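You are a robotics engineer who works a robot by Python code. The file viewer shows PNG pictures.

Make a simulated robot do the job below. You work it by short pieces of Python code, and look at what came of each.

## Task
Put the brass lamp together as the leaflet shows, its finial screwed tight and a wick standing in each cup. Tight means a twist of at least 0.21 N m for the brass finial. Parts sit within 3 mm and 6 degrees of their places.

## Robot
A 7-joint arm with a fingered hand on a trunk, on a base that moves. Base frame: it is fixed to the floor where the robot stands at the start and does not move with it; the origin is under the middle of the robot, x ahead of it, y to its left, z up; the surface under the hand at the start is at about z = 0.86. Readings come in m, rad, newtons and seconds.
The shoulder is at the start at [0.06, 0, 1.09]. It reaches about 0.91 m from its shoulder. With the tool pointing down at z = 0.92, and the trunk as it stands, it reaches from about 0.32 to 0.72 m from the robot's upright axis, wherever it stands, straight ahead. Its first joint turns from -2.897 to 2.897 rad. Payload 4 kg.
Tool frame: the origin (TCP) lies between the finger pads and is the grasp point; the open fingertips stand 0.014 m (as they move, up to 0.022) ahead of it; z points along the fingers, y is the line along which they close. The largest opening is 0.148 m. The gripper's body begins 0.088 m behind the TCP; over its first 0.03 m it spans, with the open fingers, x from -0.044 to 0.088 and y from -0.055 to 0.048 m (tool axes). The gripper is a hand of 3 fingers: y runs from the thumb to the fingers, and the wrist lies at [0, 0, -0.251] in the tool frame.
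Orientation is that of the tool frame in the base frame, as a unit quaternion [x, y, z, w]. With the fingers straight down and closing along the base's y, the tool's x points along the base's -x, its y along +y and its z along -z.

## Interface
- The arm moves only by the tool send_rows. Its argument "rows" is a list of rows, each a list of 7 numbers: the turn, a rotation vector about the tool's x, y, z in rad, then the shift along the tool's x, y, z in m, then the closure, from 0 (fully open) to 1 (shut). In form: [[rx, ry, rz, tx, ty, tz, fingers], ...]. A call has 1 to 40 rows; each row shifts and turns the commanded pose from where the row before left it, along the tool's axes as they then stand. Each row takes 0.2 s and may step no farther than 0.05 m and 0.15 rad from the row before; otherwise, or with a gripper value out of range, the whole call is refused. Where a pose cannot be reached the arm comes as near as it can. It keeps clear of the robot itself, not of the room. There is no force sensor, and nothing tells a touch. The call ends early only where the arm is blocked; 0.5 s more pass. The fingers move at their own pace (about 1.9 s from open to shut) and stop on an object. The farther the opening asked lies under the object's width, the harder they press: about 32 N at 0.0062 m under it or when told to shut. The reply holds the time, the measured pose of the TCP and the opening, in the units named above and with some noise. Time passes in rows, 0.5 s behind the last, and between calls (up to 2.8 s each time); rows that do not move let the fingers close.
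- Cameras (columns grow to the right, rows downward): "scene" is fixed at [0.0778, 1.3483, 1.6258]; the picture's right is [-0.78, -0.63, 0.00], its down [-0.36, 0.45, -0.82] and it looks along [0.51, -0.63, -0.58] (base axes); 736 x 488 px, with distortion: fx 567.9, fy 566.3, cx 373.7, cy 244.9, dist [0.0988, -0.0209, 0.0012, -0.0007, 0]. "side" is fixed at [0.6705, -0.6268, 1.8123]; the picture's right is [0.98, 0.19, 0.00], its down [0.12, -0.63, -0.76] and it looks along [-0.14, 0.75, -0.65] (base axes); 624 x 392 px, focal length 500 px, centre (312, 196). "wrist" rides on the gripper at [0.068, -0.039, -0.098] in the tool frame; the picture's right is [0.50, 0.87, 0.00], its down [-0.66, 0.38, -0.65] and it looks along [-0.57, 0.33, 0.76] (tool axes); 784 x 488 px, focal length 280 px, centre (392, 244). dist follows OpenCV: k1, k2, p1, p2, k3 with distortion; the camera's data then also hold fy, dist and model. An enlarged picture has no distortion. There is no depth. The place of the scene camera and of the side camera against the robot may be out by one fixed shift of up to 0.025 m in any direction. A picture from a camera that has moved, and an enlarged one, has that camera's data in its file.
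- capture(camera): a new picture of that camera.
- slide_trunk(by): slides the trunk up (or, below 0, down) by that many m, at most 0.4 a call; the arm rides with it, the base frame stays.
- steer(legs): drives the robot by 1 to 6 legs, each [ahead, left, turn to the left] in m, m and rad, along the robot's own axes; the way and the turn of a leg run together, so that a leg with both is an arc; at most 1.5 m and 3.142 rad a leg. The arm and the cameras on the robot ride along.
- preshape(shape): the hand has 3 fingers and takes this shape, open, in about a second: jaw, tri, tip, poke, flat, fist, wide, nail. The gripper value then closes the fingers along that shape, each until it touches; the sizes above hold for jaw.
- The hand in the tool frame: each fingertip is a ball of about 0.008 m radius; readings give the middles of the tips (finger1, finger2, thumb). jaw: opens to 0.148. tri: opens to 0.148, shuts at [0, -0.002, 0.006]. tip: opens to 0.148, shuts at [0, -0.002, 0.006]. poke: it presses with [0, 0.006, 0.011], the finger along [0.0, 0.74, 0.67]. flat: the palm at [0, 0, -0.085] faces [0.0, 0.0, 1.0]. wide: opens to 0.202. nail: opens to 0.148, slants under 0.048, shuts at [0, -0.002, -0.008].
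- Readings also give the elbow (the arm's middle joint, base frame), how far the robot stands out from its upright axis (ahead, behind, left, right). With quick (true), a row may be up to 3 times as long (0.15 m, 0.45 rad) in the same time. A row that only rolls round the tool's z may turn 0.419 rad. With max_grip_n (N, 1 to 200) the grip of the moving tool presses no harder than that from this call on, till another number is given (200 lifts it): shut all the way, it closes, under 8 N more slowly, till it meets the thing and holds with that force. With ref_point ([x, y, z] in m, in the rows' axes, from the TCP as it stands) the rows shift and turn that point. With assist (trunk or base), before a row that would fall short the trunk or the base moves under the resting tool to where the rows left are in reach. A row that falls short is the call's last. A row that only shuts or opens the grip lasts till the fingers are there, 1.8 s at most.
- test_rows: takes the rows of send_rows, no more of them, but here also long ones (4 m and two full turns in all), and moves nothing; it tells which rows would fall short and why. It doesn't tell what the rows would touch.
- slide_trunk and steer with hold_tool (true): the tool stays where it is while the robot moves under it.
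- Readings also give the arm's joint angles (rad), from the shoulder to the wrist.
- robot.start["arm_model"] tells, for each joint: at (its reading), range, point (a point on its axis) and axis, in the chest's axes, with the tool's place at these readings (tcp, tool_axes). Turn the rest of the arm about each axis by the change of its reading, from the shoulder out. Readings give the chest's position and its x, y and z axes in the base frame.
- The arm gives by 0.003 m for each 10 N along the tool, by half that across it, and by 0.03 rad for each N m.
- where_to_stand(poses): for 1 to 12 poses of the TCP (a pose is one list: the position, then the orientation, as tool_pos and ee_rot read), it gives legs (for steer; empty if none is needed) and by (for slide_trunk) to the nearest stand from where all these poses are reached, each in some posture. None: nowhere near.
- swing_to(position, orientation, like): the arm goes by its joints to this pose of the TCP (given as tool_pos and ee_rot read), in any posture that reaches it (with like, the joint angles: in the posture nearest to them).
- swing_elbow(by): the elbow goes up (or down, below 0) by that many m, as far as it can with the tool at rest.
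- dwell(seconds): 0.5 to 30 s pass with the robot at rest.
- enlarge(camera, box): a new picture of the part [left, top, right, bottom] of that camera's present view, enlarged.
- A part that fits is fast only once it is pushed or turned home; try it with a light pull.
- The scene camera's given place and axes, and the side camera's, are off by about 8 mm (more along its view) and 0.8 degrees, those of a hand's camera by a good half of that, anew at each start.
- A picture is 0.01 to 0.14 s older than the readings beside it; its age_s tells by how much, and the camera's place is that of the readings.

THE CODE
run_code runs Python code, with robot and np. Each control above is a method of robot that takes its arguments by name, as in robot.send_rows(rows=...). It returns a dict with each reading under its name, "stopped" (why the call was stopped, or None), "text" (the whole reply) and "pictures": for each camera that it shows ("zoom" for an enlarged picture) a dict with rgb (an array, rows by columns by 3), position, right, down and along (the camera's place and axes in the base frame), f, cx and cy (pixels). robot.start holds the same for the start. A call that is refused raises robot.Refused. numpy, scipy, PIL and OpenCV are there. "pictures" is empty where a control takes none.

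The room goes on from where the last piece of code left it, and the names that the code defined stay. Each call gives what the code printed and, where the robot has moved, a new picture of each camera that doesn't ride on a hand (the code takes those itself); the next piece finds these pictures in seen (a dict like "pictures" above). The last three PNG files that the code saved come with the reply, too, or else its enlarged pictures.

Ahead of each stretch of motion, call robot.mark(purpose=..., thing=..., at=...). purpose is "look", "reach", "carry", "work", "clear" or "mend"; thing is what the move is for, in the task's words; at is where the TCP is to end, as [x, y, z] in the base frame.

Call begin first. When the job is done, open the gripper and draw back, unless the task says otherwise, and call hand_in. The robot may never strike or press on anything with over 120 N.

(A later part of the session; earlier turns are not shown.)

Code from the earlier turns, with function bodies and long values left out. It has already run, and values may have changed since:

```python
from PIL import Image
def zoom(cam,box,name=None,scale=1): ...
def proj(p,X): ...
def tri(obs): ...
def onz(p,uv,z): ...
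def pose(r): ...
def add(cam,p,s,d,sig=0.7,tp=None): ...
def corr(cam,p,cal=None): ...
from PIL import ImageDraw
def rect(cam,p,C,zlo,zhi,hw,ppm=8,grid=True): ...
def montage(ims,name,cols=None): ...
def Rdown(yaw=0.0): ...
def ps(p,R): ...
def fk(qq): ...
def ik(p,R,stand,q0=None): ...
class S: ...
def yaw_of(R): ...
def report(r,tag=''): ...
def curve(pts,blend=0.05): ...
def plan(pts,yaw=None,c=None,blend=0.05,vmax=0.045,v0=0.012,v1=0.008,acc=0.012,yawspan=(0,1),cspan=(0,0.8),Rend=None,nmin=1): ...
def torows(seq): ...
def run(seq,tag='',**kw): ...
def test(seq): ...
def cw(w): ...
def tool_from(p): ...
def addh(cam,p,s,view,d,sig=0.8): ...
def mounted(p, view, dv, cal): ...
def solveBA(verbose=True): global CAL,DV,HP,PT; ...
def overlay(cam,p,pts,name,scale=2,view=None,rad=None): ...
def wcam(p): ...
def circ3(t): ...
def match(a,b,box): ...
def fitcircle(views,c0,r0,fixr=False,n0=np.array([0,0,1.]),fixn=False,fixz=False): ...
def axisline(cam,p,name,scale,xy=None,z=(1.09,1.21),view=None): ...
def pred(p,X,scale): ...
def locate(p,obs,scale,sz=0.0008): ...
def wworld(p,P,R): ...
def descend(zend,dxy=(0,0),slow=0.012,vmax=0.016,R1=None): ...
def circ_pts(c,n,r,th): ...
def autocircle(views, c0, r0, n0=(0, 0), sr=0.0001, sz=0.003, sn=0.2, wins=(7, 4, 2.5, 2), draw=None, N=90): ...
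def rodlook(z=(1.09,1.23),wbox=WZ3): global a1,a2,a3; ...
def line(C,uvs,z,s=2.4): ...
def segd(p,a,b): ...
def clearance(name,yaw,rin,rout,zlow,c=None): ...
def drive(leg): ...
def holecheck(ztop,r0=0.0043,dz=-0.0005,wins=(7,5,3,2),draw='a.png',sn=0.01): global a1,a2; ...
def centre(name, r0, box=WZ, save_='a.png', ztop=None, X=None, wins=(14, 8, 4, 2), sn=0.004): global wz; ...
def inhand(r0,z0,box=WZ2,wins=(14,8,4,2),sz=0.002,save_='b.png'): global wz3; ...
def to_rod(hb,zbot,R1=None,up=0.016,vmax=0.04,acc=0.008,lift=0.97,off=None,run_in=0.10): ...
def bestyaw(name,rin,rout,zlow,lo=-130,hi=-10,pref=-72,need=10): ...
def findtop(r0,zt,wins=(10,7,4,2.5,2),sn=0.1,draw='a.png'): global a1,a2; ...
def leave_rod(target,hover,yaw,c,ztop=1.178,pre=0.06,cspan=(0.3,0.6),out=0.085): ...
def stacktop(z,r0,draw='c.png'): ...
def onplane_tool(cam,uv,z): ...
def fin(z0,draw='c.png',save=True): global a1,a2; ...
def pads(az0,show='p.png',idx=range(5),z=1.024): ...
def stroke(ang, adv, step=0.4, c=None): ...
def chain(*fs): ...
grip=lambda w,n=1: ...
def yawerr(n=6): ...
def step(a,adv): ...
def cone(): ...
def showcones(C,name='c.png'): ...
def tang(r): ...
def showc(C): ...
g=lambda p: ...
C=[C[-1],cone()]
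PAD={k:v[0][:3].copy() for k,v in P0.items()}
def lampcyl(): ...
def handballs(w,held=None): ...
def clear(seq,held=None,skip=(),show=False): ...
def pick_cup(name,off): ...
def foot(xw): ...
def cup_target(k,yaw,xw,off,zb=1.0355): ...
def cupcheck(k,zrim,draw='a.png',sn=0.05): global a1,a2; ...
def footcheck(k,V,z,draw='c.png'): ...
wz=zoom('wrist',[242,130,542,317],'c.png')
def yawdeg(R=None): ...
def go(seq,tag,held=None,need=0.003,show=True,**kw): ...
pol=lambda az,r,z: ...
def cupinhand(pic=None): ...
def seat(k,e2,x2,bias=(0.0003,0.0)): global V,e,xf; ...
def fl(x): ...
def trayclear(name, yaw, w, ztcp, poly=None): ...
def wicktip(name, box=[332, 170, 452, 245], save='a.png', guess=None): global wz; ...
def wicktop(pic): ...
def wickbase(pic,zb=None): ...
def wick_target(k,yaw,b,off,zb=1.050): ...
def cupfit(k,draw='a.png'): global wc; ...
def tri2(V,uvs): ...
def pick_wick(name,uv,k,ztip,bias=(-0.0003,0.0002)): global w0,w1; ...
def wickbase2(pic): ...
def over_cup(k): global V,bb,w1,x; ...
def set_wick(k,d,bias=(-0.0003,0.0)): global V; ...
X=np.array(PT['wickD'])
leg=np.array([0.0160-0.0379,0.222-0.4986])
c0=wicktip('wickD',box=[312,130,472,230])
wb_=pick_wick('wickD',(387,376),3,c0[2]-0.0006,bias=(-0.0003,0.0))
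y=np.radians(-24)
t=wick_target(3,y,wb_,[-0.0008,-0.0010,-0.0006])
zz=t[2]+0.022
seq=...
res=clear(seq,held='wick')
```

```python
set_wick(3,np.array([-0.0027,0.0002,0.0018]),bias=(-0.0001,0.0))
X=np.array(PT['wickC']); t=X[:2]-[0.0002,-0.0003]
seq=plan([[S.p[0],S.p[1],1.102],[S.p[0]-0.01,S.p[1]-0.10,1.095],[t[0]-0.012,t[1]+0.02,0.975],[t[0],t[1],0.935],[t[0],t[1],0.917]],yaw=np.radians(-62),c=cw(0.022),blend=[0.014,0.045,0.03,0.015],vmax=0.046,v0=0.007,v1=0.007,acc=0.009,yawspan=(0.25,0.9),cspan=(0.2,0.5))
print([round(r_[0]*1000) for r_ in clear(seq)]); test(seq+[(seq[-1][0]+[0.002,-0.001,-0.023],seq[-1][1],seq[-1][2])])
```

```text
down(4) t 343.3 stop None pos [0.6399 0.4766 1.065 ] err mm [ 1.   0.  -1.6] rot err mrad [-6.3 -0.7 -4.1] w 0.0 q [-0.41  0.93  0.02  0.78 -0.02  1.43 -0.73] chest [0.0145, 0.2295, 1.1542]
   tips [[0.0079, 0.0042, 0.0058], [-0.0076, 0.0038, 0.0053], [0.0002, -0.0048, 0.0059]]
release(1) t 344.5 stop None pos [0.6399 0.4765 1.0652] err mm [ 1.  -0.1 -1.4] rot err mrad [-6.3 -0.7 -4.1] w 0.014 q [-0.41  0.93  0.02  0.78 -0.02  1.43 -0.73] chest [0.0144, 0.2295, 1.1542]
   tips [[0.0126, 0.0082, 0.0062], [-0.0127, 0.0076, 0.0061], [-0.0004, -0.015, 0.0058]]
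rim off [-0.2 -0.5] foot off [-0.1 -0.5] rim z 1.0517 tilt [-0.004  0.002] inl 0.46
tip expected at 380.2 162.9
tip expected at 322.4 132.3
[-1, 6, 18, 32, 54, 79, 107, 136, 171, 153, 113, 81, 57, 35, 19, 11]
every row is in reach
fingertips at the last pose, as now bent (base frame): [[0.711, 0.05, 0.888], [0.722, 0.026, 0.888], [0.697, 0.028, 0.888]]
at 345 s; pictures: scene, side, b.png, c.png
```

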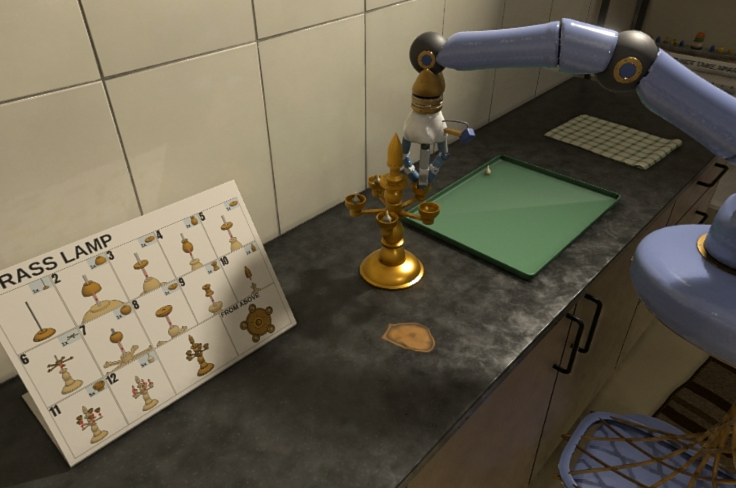

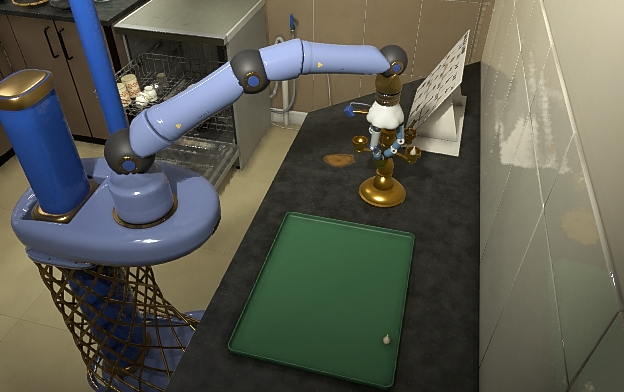

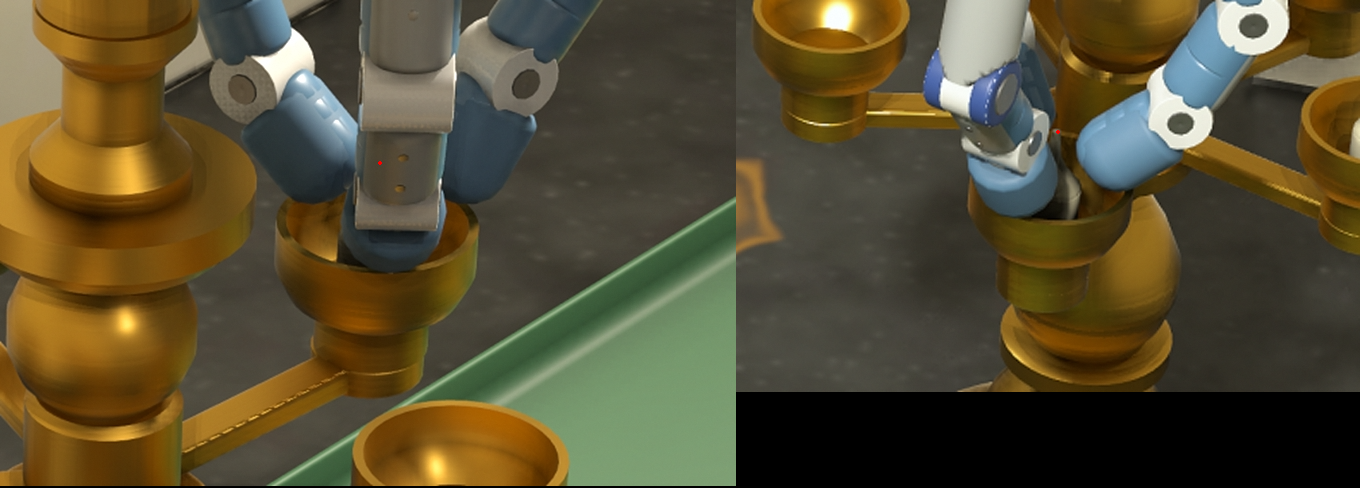

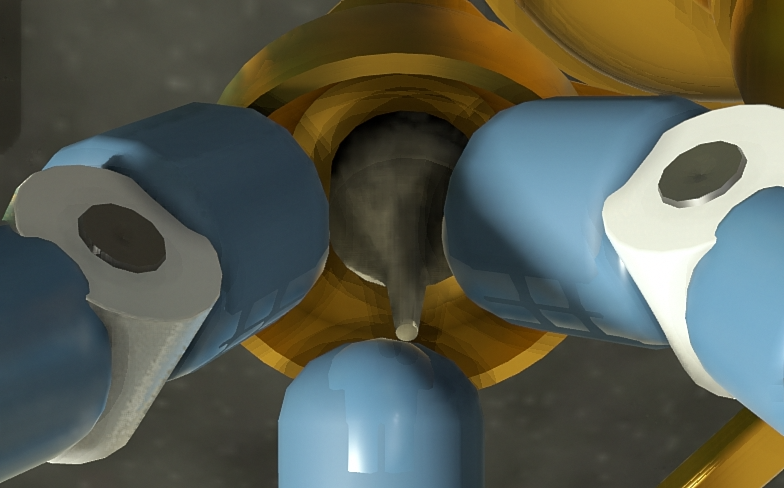

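```python
robot.mark(purpose='reach',thing='wick',at=[float(X[0]),float(X[1]),0.895])
run(seq,'to wickC'); c0=wicktip('wickC',box=[312,130,472,230]); z1=zoom('scene',[405,170,441,200],'b.png')
```

```text
to wickC(16) t 348.2 stop None pos [0.7064 0.0371 0.9171] err mm [-1.1  0.   0.1] rot err mrad [-4.1  4.8  4.4] w 0.0222 q [ 0.28  1.36 -0.1   0.39  0.09  1.4  -0.81] chest [0.0143, 0.2295, 1.1542]
   tips [[0.0174, 0.0092, 0.0057], [-0.0177, 0.0094, 0.0065], [-0.0006, -0.0191, 0.0057]]
predicted in tool [-1.1  2.  22.6] px [[393.2 392.6]]
at 348 s; pictures: scene, side, a.png, b.png
```

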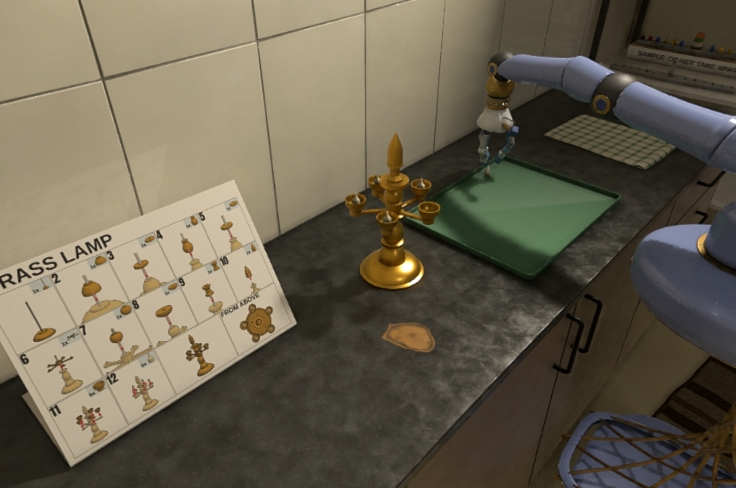

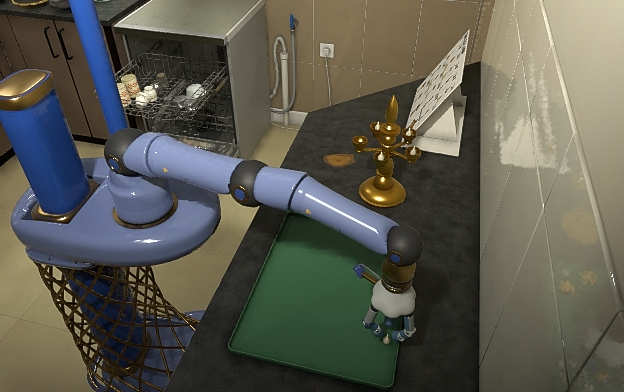

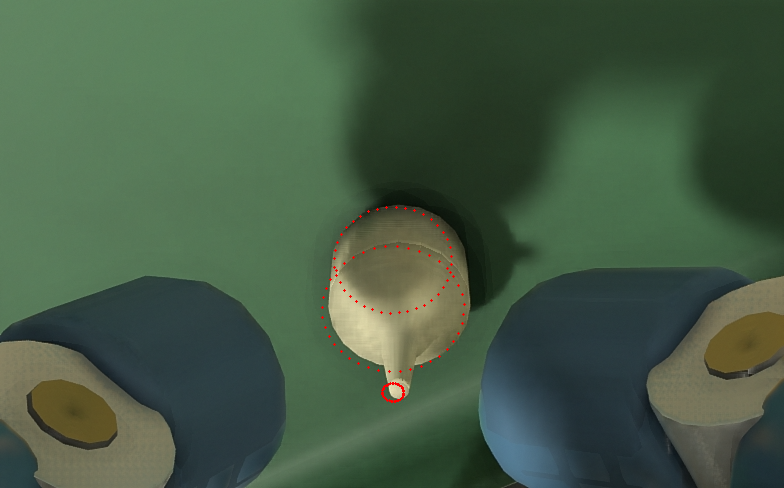

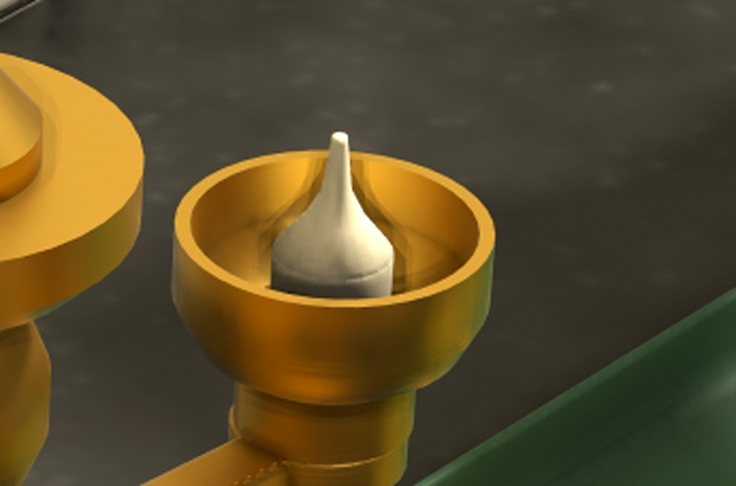

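```python
q=onplane_tool(wcam(wz),(398.5,389.5),c0[2]-0.0004); tt=S.p+S.R@np.array([q[0],q[1],q[2]+0.0005])
tx=robot.test_rows(rows=torows([(tt,S.R,S.c),(tt+[0,0,0.024],S.R,S.c)]))['text']; print(tx, trayclear('wickC',np.radians(-62),0.022,0.8945))
if 'every row is in reach' in tx:
    wb_=pick_wick('wickC',(398.5,389.5),2,c0[2]-0.0004,bias=(-0.0002,0.0))
    y=np.radians(-70); t=wick_target(2,y,wb_,[-0.0002,-0.0006,-0.0008]); zz=t[2]+0.023
    seq=plan([[S.p[0]-0.008,S.p[1]+0.01,0.965],[0.535,0.38,1.085],[t[0]-0.03,t[1]-0.05,zz],[t[0],t[1],zz],t],yaw=y,blend=[0.03,0.06,0.035,0.018],vmax=0.042,v0=0.01,v1=0.004,acc=0.007,yawspan=(0.1,0.6))
    res=clear(seq,held='wick',show=True); test(seq)
```

```text
every row is in reach
fingertips at the last pose, as now bent (base frame): [[0.71, 0.056, 0.912], [0.727, 0.026, 0.913], [0.693, 0.027, 0.913]] [('far', 0.9), ('near', 81.9)]
tip in tool [-0.3  2.1 22.2]
down(3) t 349.1 stop None pos [0.7082 0.0364 0.8953] err mm [-1.1 -1.4  1. ] rot err mrad [-4.5  0.3  4.4] w 0.0222 q [ 0.28  1.44 -0.1   0.28  0.09  1.42 -0.8 ] chest [0.0145, 0.2294, 1.1542]
   tips [[0.0174, 0.0092, 0.0057], [-0.0177, 0.0094, 0.0065], [-0.0006, -0.0191, 0.0057]]
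close(2) t 350.6 stop None pos [0.7081 0.0364 0.8955] err mm [-1.2 -1.4  1.2] rot err mrad [-4.5  0.3  4.4] w 0.0001 q [ 0.28  1.44 -0.1   0.28  0.09  1.42 -0.8 ] chest [0.0144, 0.2294, 1.1542]
   tips [[0.0055, 0.0035, 0.0065], [-0.0069, 0.0041, 0.006], [0.0002, -0.0068, 0.0059]]
lift(4) t 351.8 stop None pos [0.7107 0.0377 0.9197] err mm [ 1.4 -0.1  1.4] rot err mrad [-7.2 -0.3  7.1] w 0.0001 q [ 0.28  1.43 -0.11  0.25  0.11  1.46 -0.8 ] chest [0.0145, 0.2307, 1.1564]
   tips [[0.0055, 0.0035, 0.0065], [-0.0069, 0.0041, 0.006], [0.0002, -0.0068, 0.0059]]
wick edge px [383.1 108.5] base in tool [-0.4  0.7 27.7]
0 [0.7071 0.0405 0.931 ] yaw -62 w 0 clear 349 cam vs (0.641,0.478,1.052)
1 [0.7033 0.046  0.9494] yaw -62 w 0 clear 343 cam vs (0.641,0.478,1.052)
2 [0.6946 0.0614 0.9681] yaw -63 w 0 clear 328 cam vs (0.641,0.478,1.052)
3 [0.681  0.0884 0.9797] yaw -64 w 0 clear 302 cam vs (0.641,0.478,1.052)
4 [0.6646 0.1211 0.9915] yaw -64 w 0 clear 273 cam vs (0.641,0.478,1.052)
5 [0.6475 0.1553 1.0038] yaw -65 w 0 clear 244 cam vs (0.641,0.478,1.052)
6 [0.6304 0.1894 1.0161] yaw -66 w 0 clear 215 f1 vs (0.641,0.478,1.052)
7 [0.6133 0.2235 1.0285] yaw -67 w 0 clear 183 f1 vs (0.641,0.478,1.052)
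8 [0.5963 0.2576 1.0408] yaw -68 w 0 clear 153 f1 vs (0.641,0.478,1.052)
9 [0.5792 0.2918 1.0531] yaw -68 w 0 clear 128 f1 vs (0.641,0.478,1.052)
10 [0.5621 0.3259 1.0655] yaw -69 w 0 clear 111 f1 vs (0.641,0.478,1.052)
11 [0.5476 0.3614 1.0771] yaw -70 w 0 clear 99 f1 vs (0.641,0.478,1.052)
12 [0.5401 0.3996 1.0866] yaw -70 w 0 clear 88 f1 vs (0.641,0.478,1.052)
13 [0.5403 0.439  1.0935] yaw -70 w 0 clear 70 f1 vs (0.576,0.543,1.052)
14 [0.5443 0.4759 1.0986] yaw -70 w 0 clear 49 f1 vs (0.576,0.543,1.052)
15 [0.5532 0.5055 1.1012] yaw -70 w 0 clear 29 wick vs (0.576,0.543,1.052)
16 [0.565  0.5272 1.1015] yaw -70 w 0 clear 22 wick vs (0.576,0.543,1.052)
17 [0.5735 0.5414 1.0955] yaw -70 w 0 clear 16 wick vs (0.576,0.543,1.052)
18 [0.5752 0.5441 1.0842] yaw -70 w 0 clear 4 wick vs (0.576,0.543,1.052)
19 [0.5752 0.5441 1.0785] yaw -70 w 0 clear -1 wick vs (0.576,0.543,1.052)
every row is in reach
fingertips at the last pose, as now bent (base frame): [[0.577, 0.55, 1.071], [0.582, 0.538, 1.071], [0.569, 0.54, 1.071]]
at 352 s; pictures: scene, side, a.png, b.png
```

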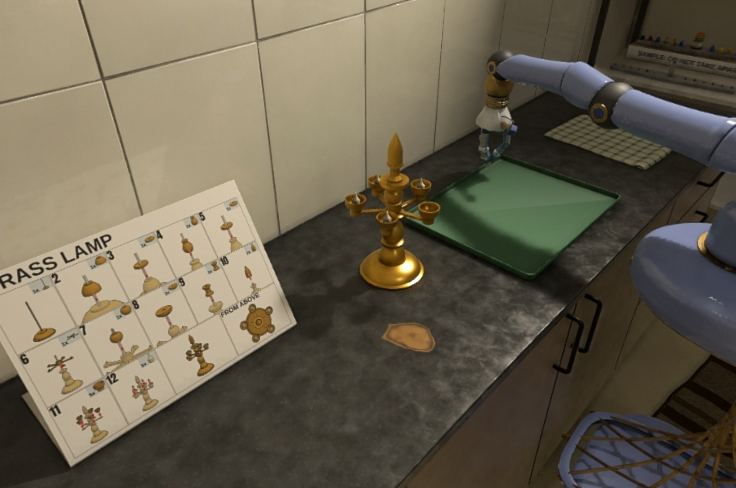

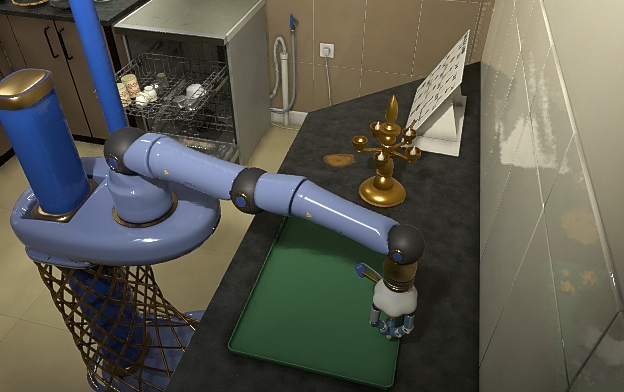

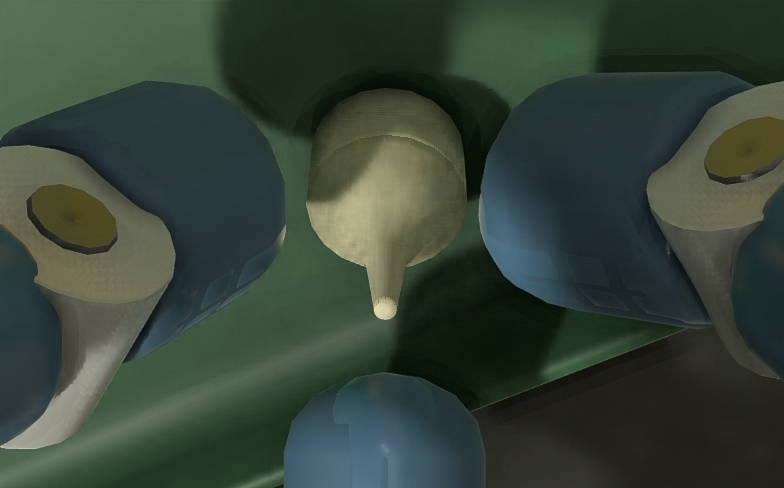

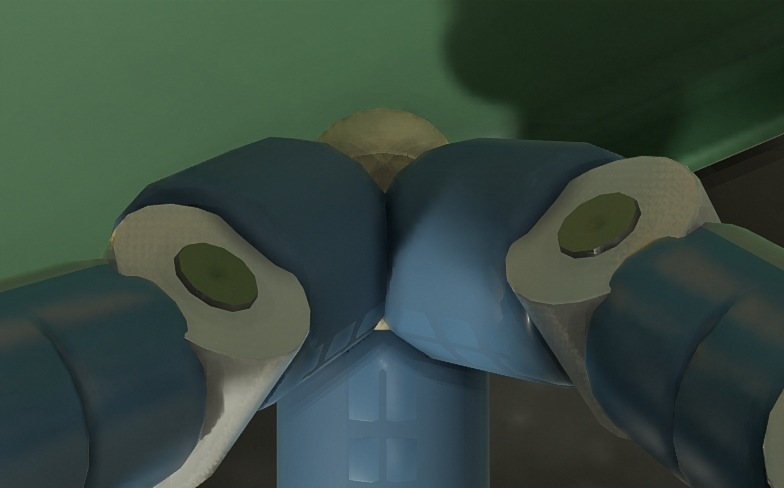

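```python
run(seq,'to cup2'); d=over_cup(2)
```

```text
to cup2(20) t 357.0 stop None pos [0.5749 0.543  1.0765] err mm [-0.3 -1.1 -2. ] rot err mrad [-2.8 -0.5 -0.9] w 0.0001 q [-0.59  0.8  -0.07  0.99  0.05  1.35  0.18] chest [0.0141, 0.2295, 1.1531]
   tips [[0.0055, 0.0035, 0.0065], [-0.0069, 0.0041, 0.006], [0.0002, -0.0068, 0.0059]]
cup rim in tool [ 0.5  1.  25.3] readings say [-0.4  1.1 25.3] inl 0.46
wick edge px [375.6 113. ] base in tool [-1.2  0.3 27.7] kept 1.0
rim off [-0.5  0.8] foot off [-0.8  1.7] rim z 1.0522 tilt [ 0.01  -0.032] inl 0.42
cup rim - wick base, world mm [0.  1.9 2.4]
at 357 s; pictures: scene, side, a.png, b.png, c.png
```

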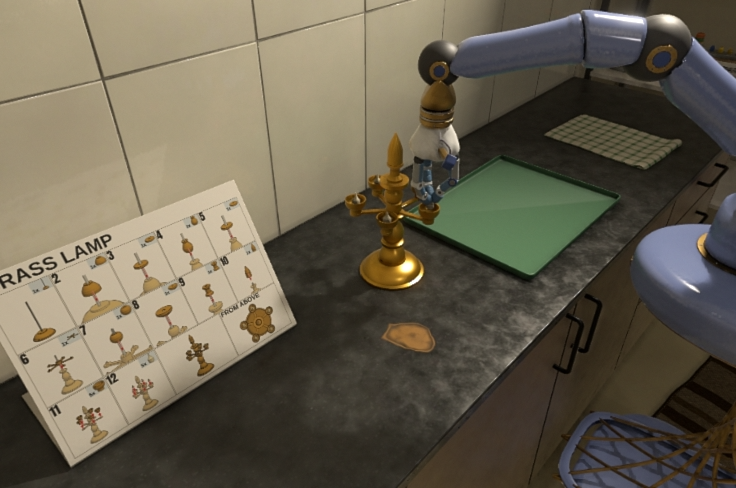

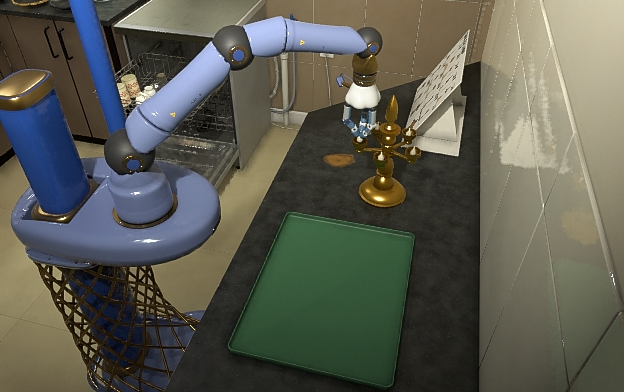

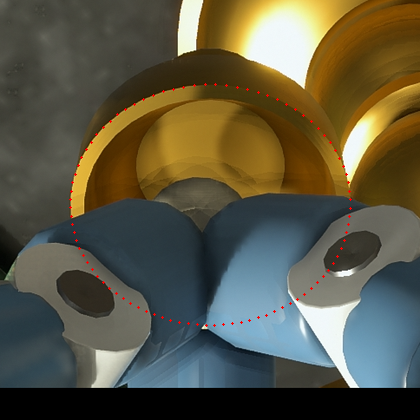

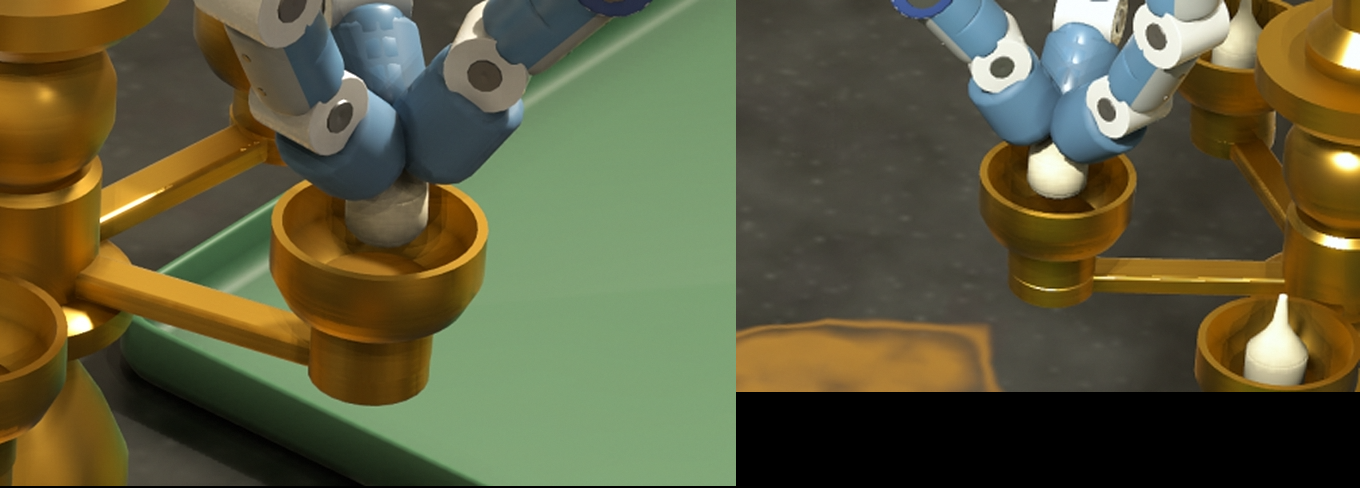

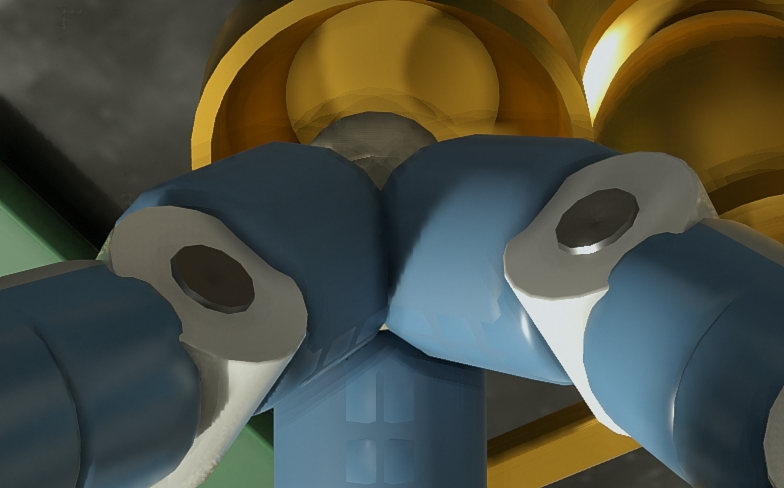

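```python
set_wick(2,np.array([-0.0001,0.0020,0.0022]),bias=(-0.0001,0.0))
```

```text
down(3) t 357.9 stop None pos [0.5754 0.5459 1.0656] err mm [ 0.4 -0.2 -1.6] rot err mrad [-4.4  0.7 -0.9] w 0.0001 q [-0.6   0.82 -0.07  1.    0.05  1.33  0.19] chest [0.0143, 0.2297, 1.1531]
   tips [[0.0055, 0.0035, 0.0065], [-0.0069, 0.0041, 0.006], [0.0002, -0.0068, 0.0059]]
release(1) t 359.0 stop None pos [0.5754 0.5458 1.0661] err mm [ 0.4 -0.3 -1.1] rot err mrad [-4.4  0.7 -0.9] w 0.0137 q [-0.6   0.81 -0.07  1.    0.05  1.33  0.19] chest [0.0142, 0.2296, 1.1531]
   tips [[0.0133, 0.007, 0.0058], [-0.0133, 0.0072, 0.0058], [0.0001, -0.0148, 0.0058]]
rim off [-0.9 -0.1] foot off [-1.4 -1.1] rim z 1.0529 tilt [0.018 0.035] inl 0.24
tip expected at 384.3 161.0
tip expected at 325.4 129.9
at 359 s; pictures: scene, side, b.png, c.png
```

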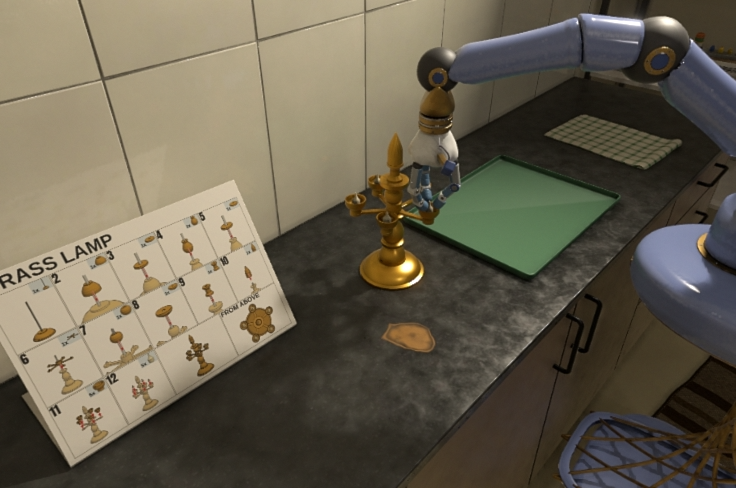

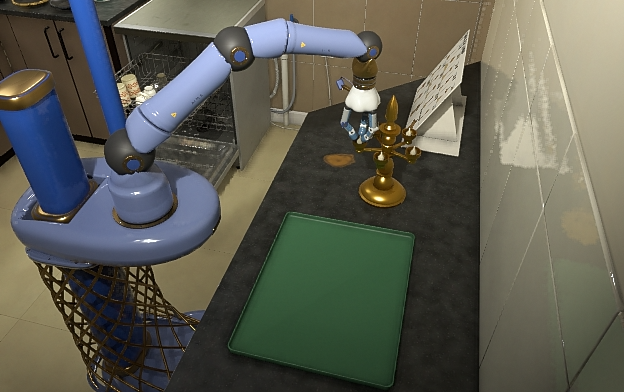

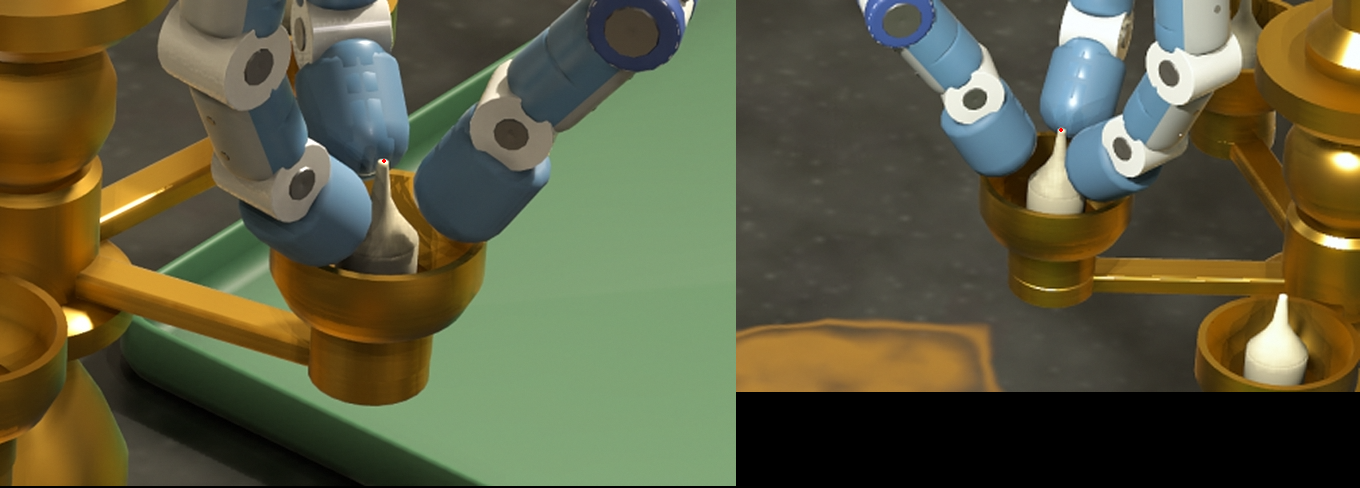

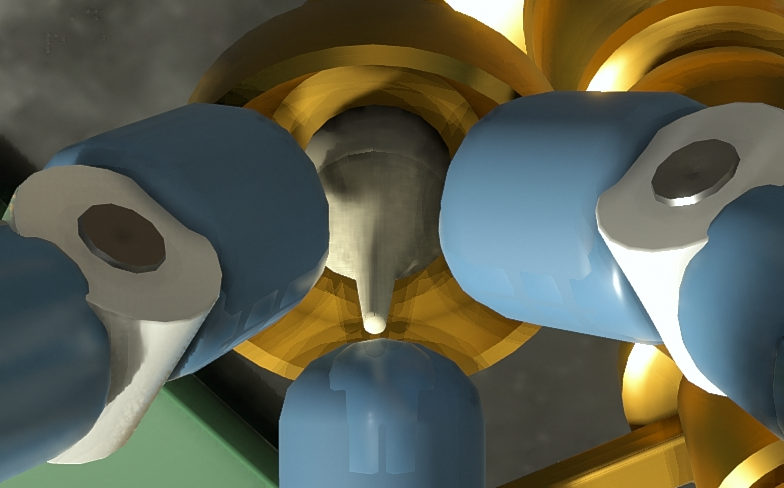

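```python
robot.mark(purpose='clear',thing='lamp',at=[0.44,0.35,1.13])
seq=plan([[S.p[0],S.p[1],1.105],[0.44,0.35,1.13]],c=0.0,blend=0.014,vmax=0.035,v0=0.007,v1=0.008,acc=0.008,cspan=(0.38,1.0))
go(seq,'draw back',need=0.003)
robot.dwell(seconds=1.0)
f1=zoom('scene',[305,125,485,295],'a.png'); f2=zoom('side',[325,88,450,212],'b.png')
```

```text
0 [0.575  0.5461 1.0779] yaw -70 w 14 clear -2 f2 vs (0.576,0.543,1.067)
1 [0.5747 0.5457 1.0958] yaw -70 w 14 clear 5 f2 vs (0.576,0.543,1.067)
2 [0.5633 0.5292 1.1072] yaw -70 w 14 clear 19 f1 vs (0.576,0.543,1.067)
3 [0.5453 0.503  1.1105] yaw -70 w 14 clear 29 f1 vs (0.576,0.543,1.067)
4 [0.5265 0.4757 1.114 ] yaw -70 w 30 clear 49 f1 vs (0.576,0.543,1.067)
5 [0.5077 0.4484 1.1175] yaw -70 w 50 clear 68 f1 vs (0.576,0.543,1.052)
6 [0.4889 0.421  1.1209] yaw -70 w 69 clear 87 f1 vs (0.576,0.543,1.052)
7 [0.4708 0.3947 1.1243] yaw -70 w 89 clear 107 f1 vs (0.576,0.543,1.052)
8 [0.4564 0.3739 1.127 ] yaw -70 w 109 clear 126 f1 vs (0.576,0.543,1.052)
9 [0.4462 0.359  1.1289] yaw -70 w 128 clear 139 f1 vs (0.576,0.543,1.052)
10 [0.44 0.35 1.13] yaw -70 w 148 clear 146 f1 vs (0.576,0.543,1.052)
draw back(11) t 361.7 stop None pos [0.4415 0.3503 1.131 ] err mm [1.5 0.3 1. ] rot err mrad [-2.8 -0.5 -0.9] w 0.0908 q [-0.47  0.12 -0.16  1.88  0.02  1.14 -0.05] chest [0.0142, 0.2296, 1.1526]
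   tips [[0.0457, 0.0263, 0.0057], [-0.0461, 0.0257, 0.0054], [0.0002, -0.0536, 0.0057]]
at 363 s; pictures: scene, side, a.png, b.png
```

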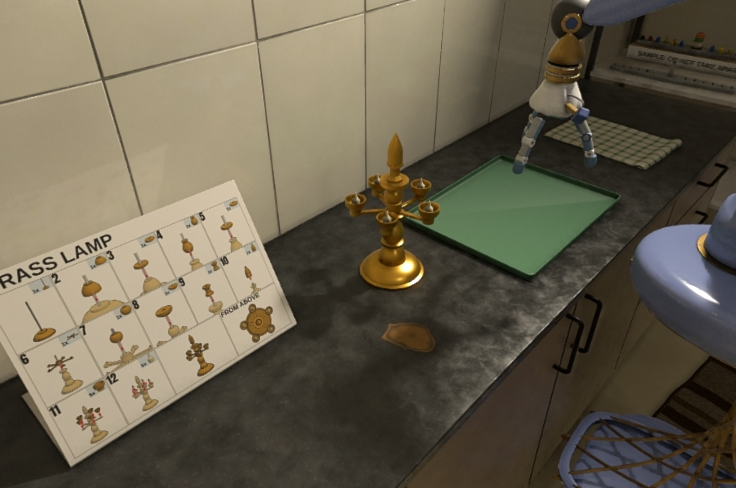

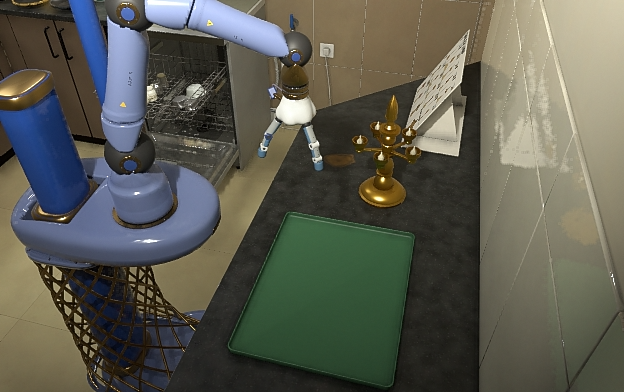

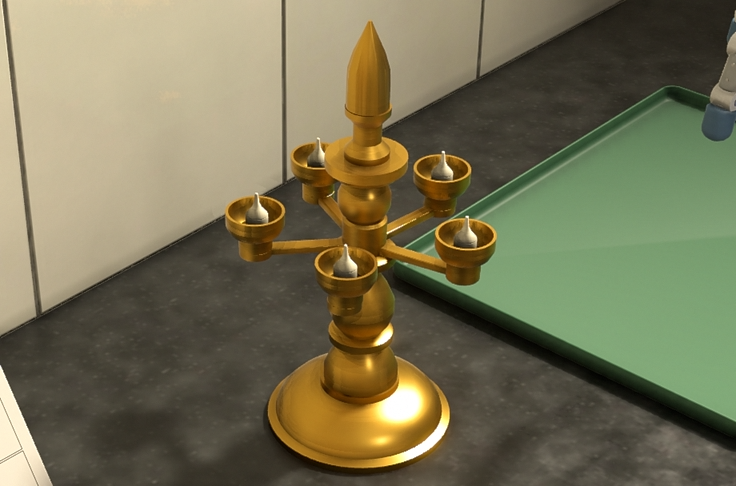

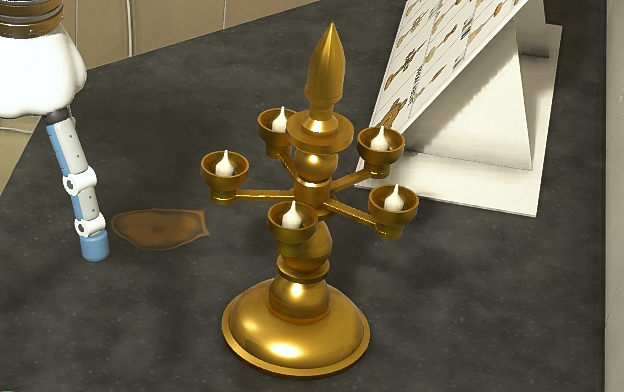

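```python
T_=Image.new('RGB',(5*240,400))
for k in range(5):
    e,xf,V=cupcheck(k,1.0517,draw=None)
    for i,(C_,im) in enumerate(V):
        u,v_=np.array(proj(C_,np.r_[PAD[k][:2],1.0658])).ravel()[:2]; I=Image.fromarray(np.asarray(im).astype(np.uint8)); dd=ImageDraw.Draw(I)
        uv=proj(C_,circ_pts(np.r_[PAD[k][:2],1.0658],np.array([0,0,1.]),0.003,np.linspace(0,6.28,24)))
        for a,b in uv: dd.point([a,b],fill=(255,0,0))
        T_.paste(I.crop((int(u-60),int(v_-20),int(u+60),int(v_+80))).resize((240,200),Image.LANCZOS),(240*k,200*i))
T_.save('b.png')
showc([C[-1],cone()])
l=zoom('scene',[172,325,228,385]); s_=zoom('scene',[335,125,455,295])
M=Image.new('RGB',(1000,488)); M.paste(Image.fromarray(np.asarray(l['rgb']).astype(np.uint8)).crop((130,0,630,488)),(0,0)); M.paste(Image.fromarray(np.asarray(s_['rgb']).astype(np.uint8)).crop((130,0,630,488)),(500,0)); M.save('a.png')
```

```text
rim off [0.1 0.3] foot off [0.1 0.3] rim z 1.0516 tilt [0.001 0.001] inl 0.93
rim off [-0.2 -0.1] foot off [-0.2 -0.1] rim z 1.0516 tilt [-0.001  0.   ] inl 0.8
rim off [-0.4  0.9] foot off [-0.4  0.8] rim z 1.0516 tilt [-0.001  0.001] inl 0.96
rim off [-0.2 -0.4] foot off [-0.2 -0.4] rim z 1.0517 tilt [-0.001  0.001] inl 0.92
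rim off [ 0.3 -0.2] foot off [ 0.3 -0.3] rim z 1.0517 tilt [0.001 0.001] inl 0.78
at 363 s; pictures: b.png, c.png, a.png
```

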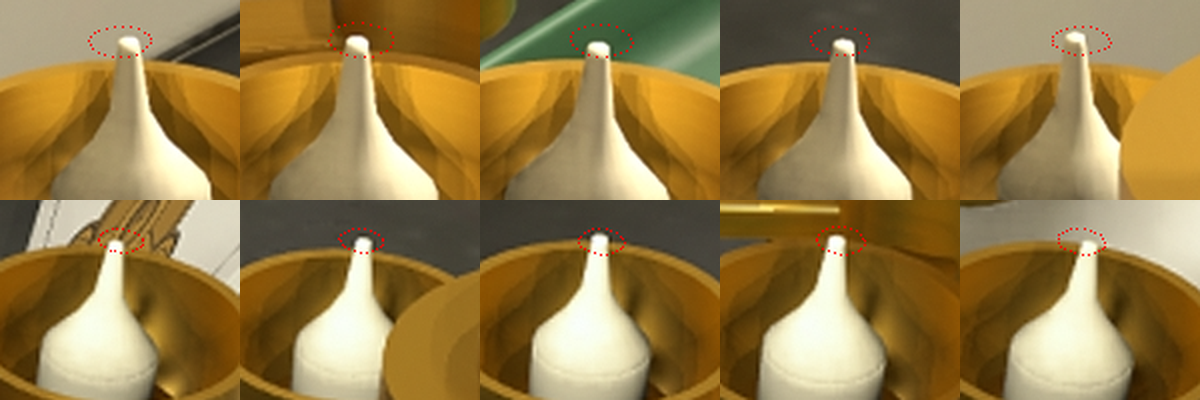

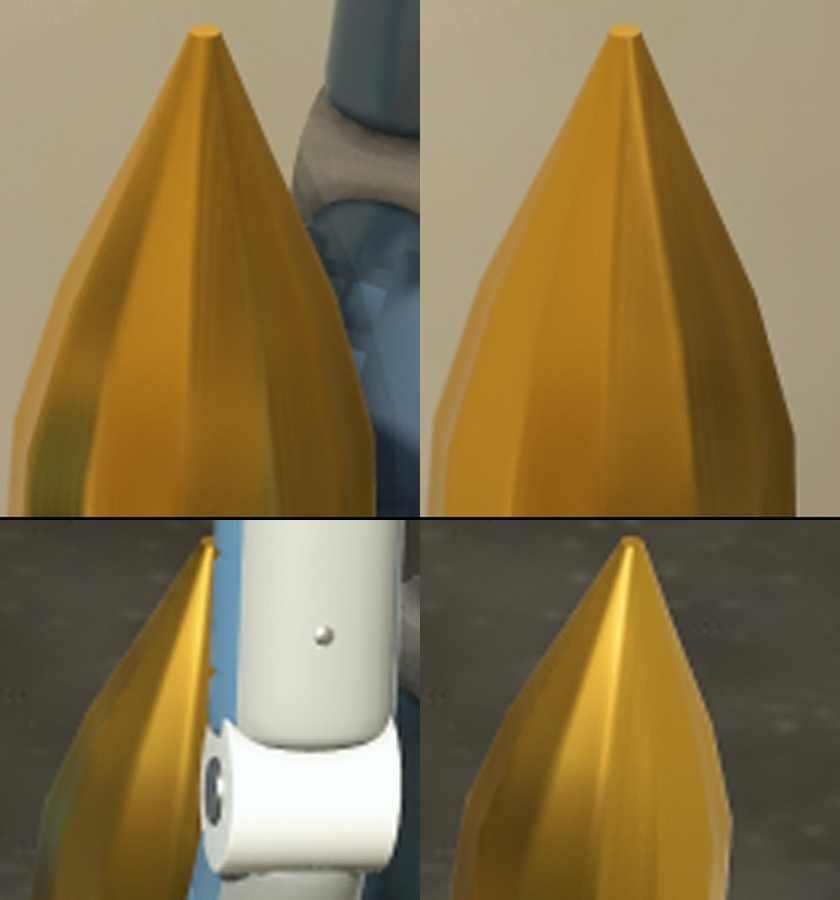

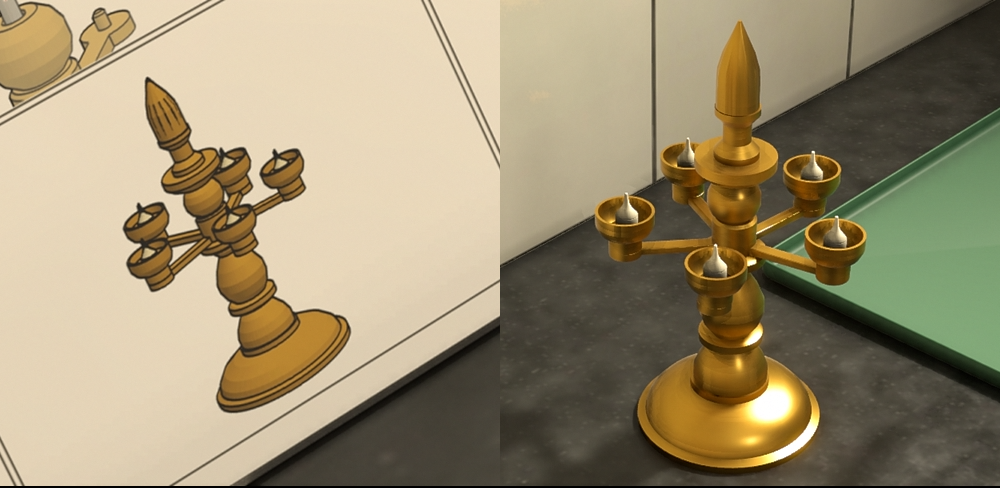

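Request:
hand_in()

```text
Handed in.
```

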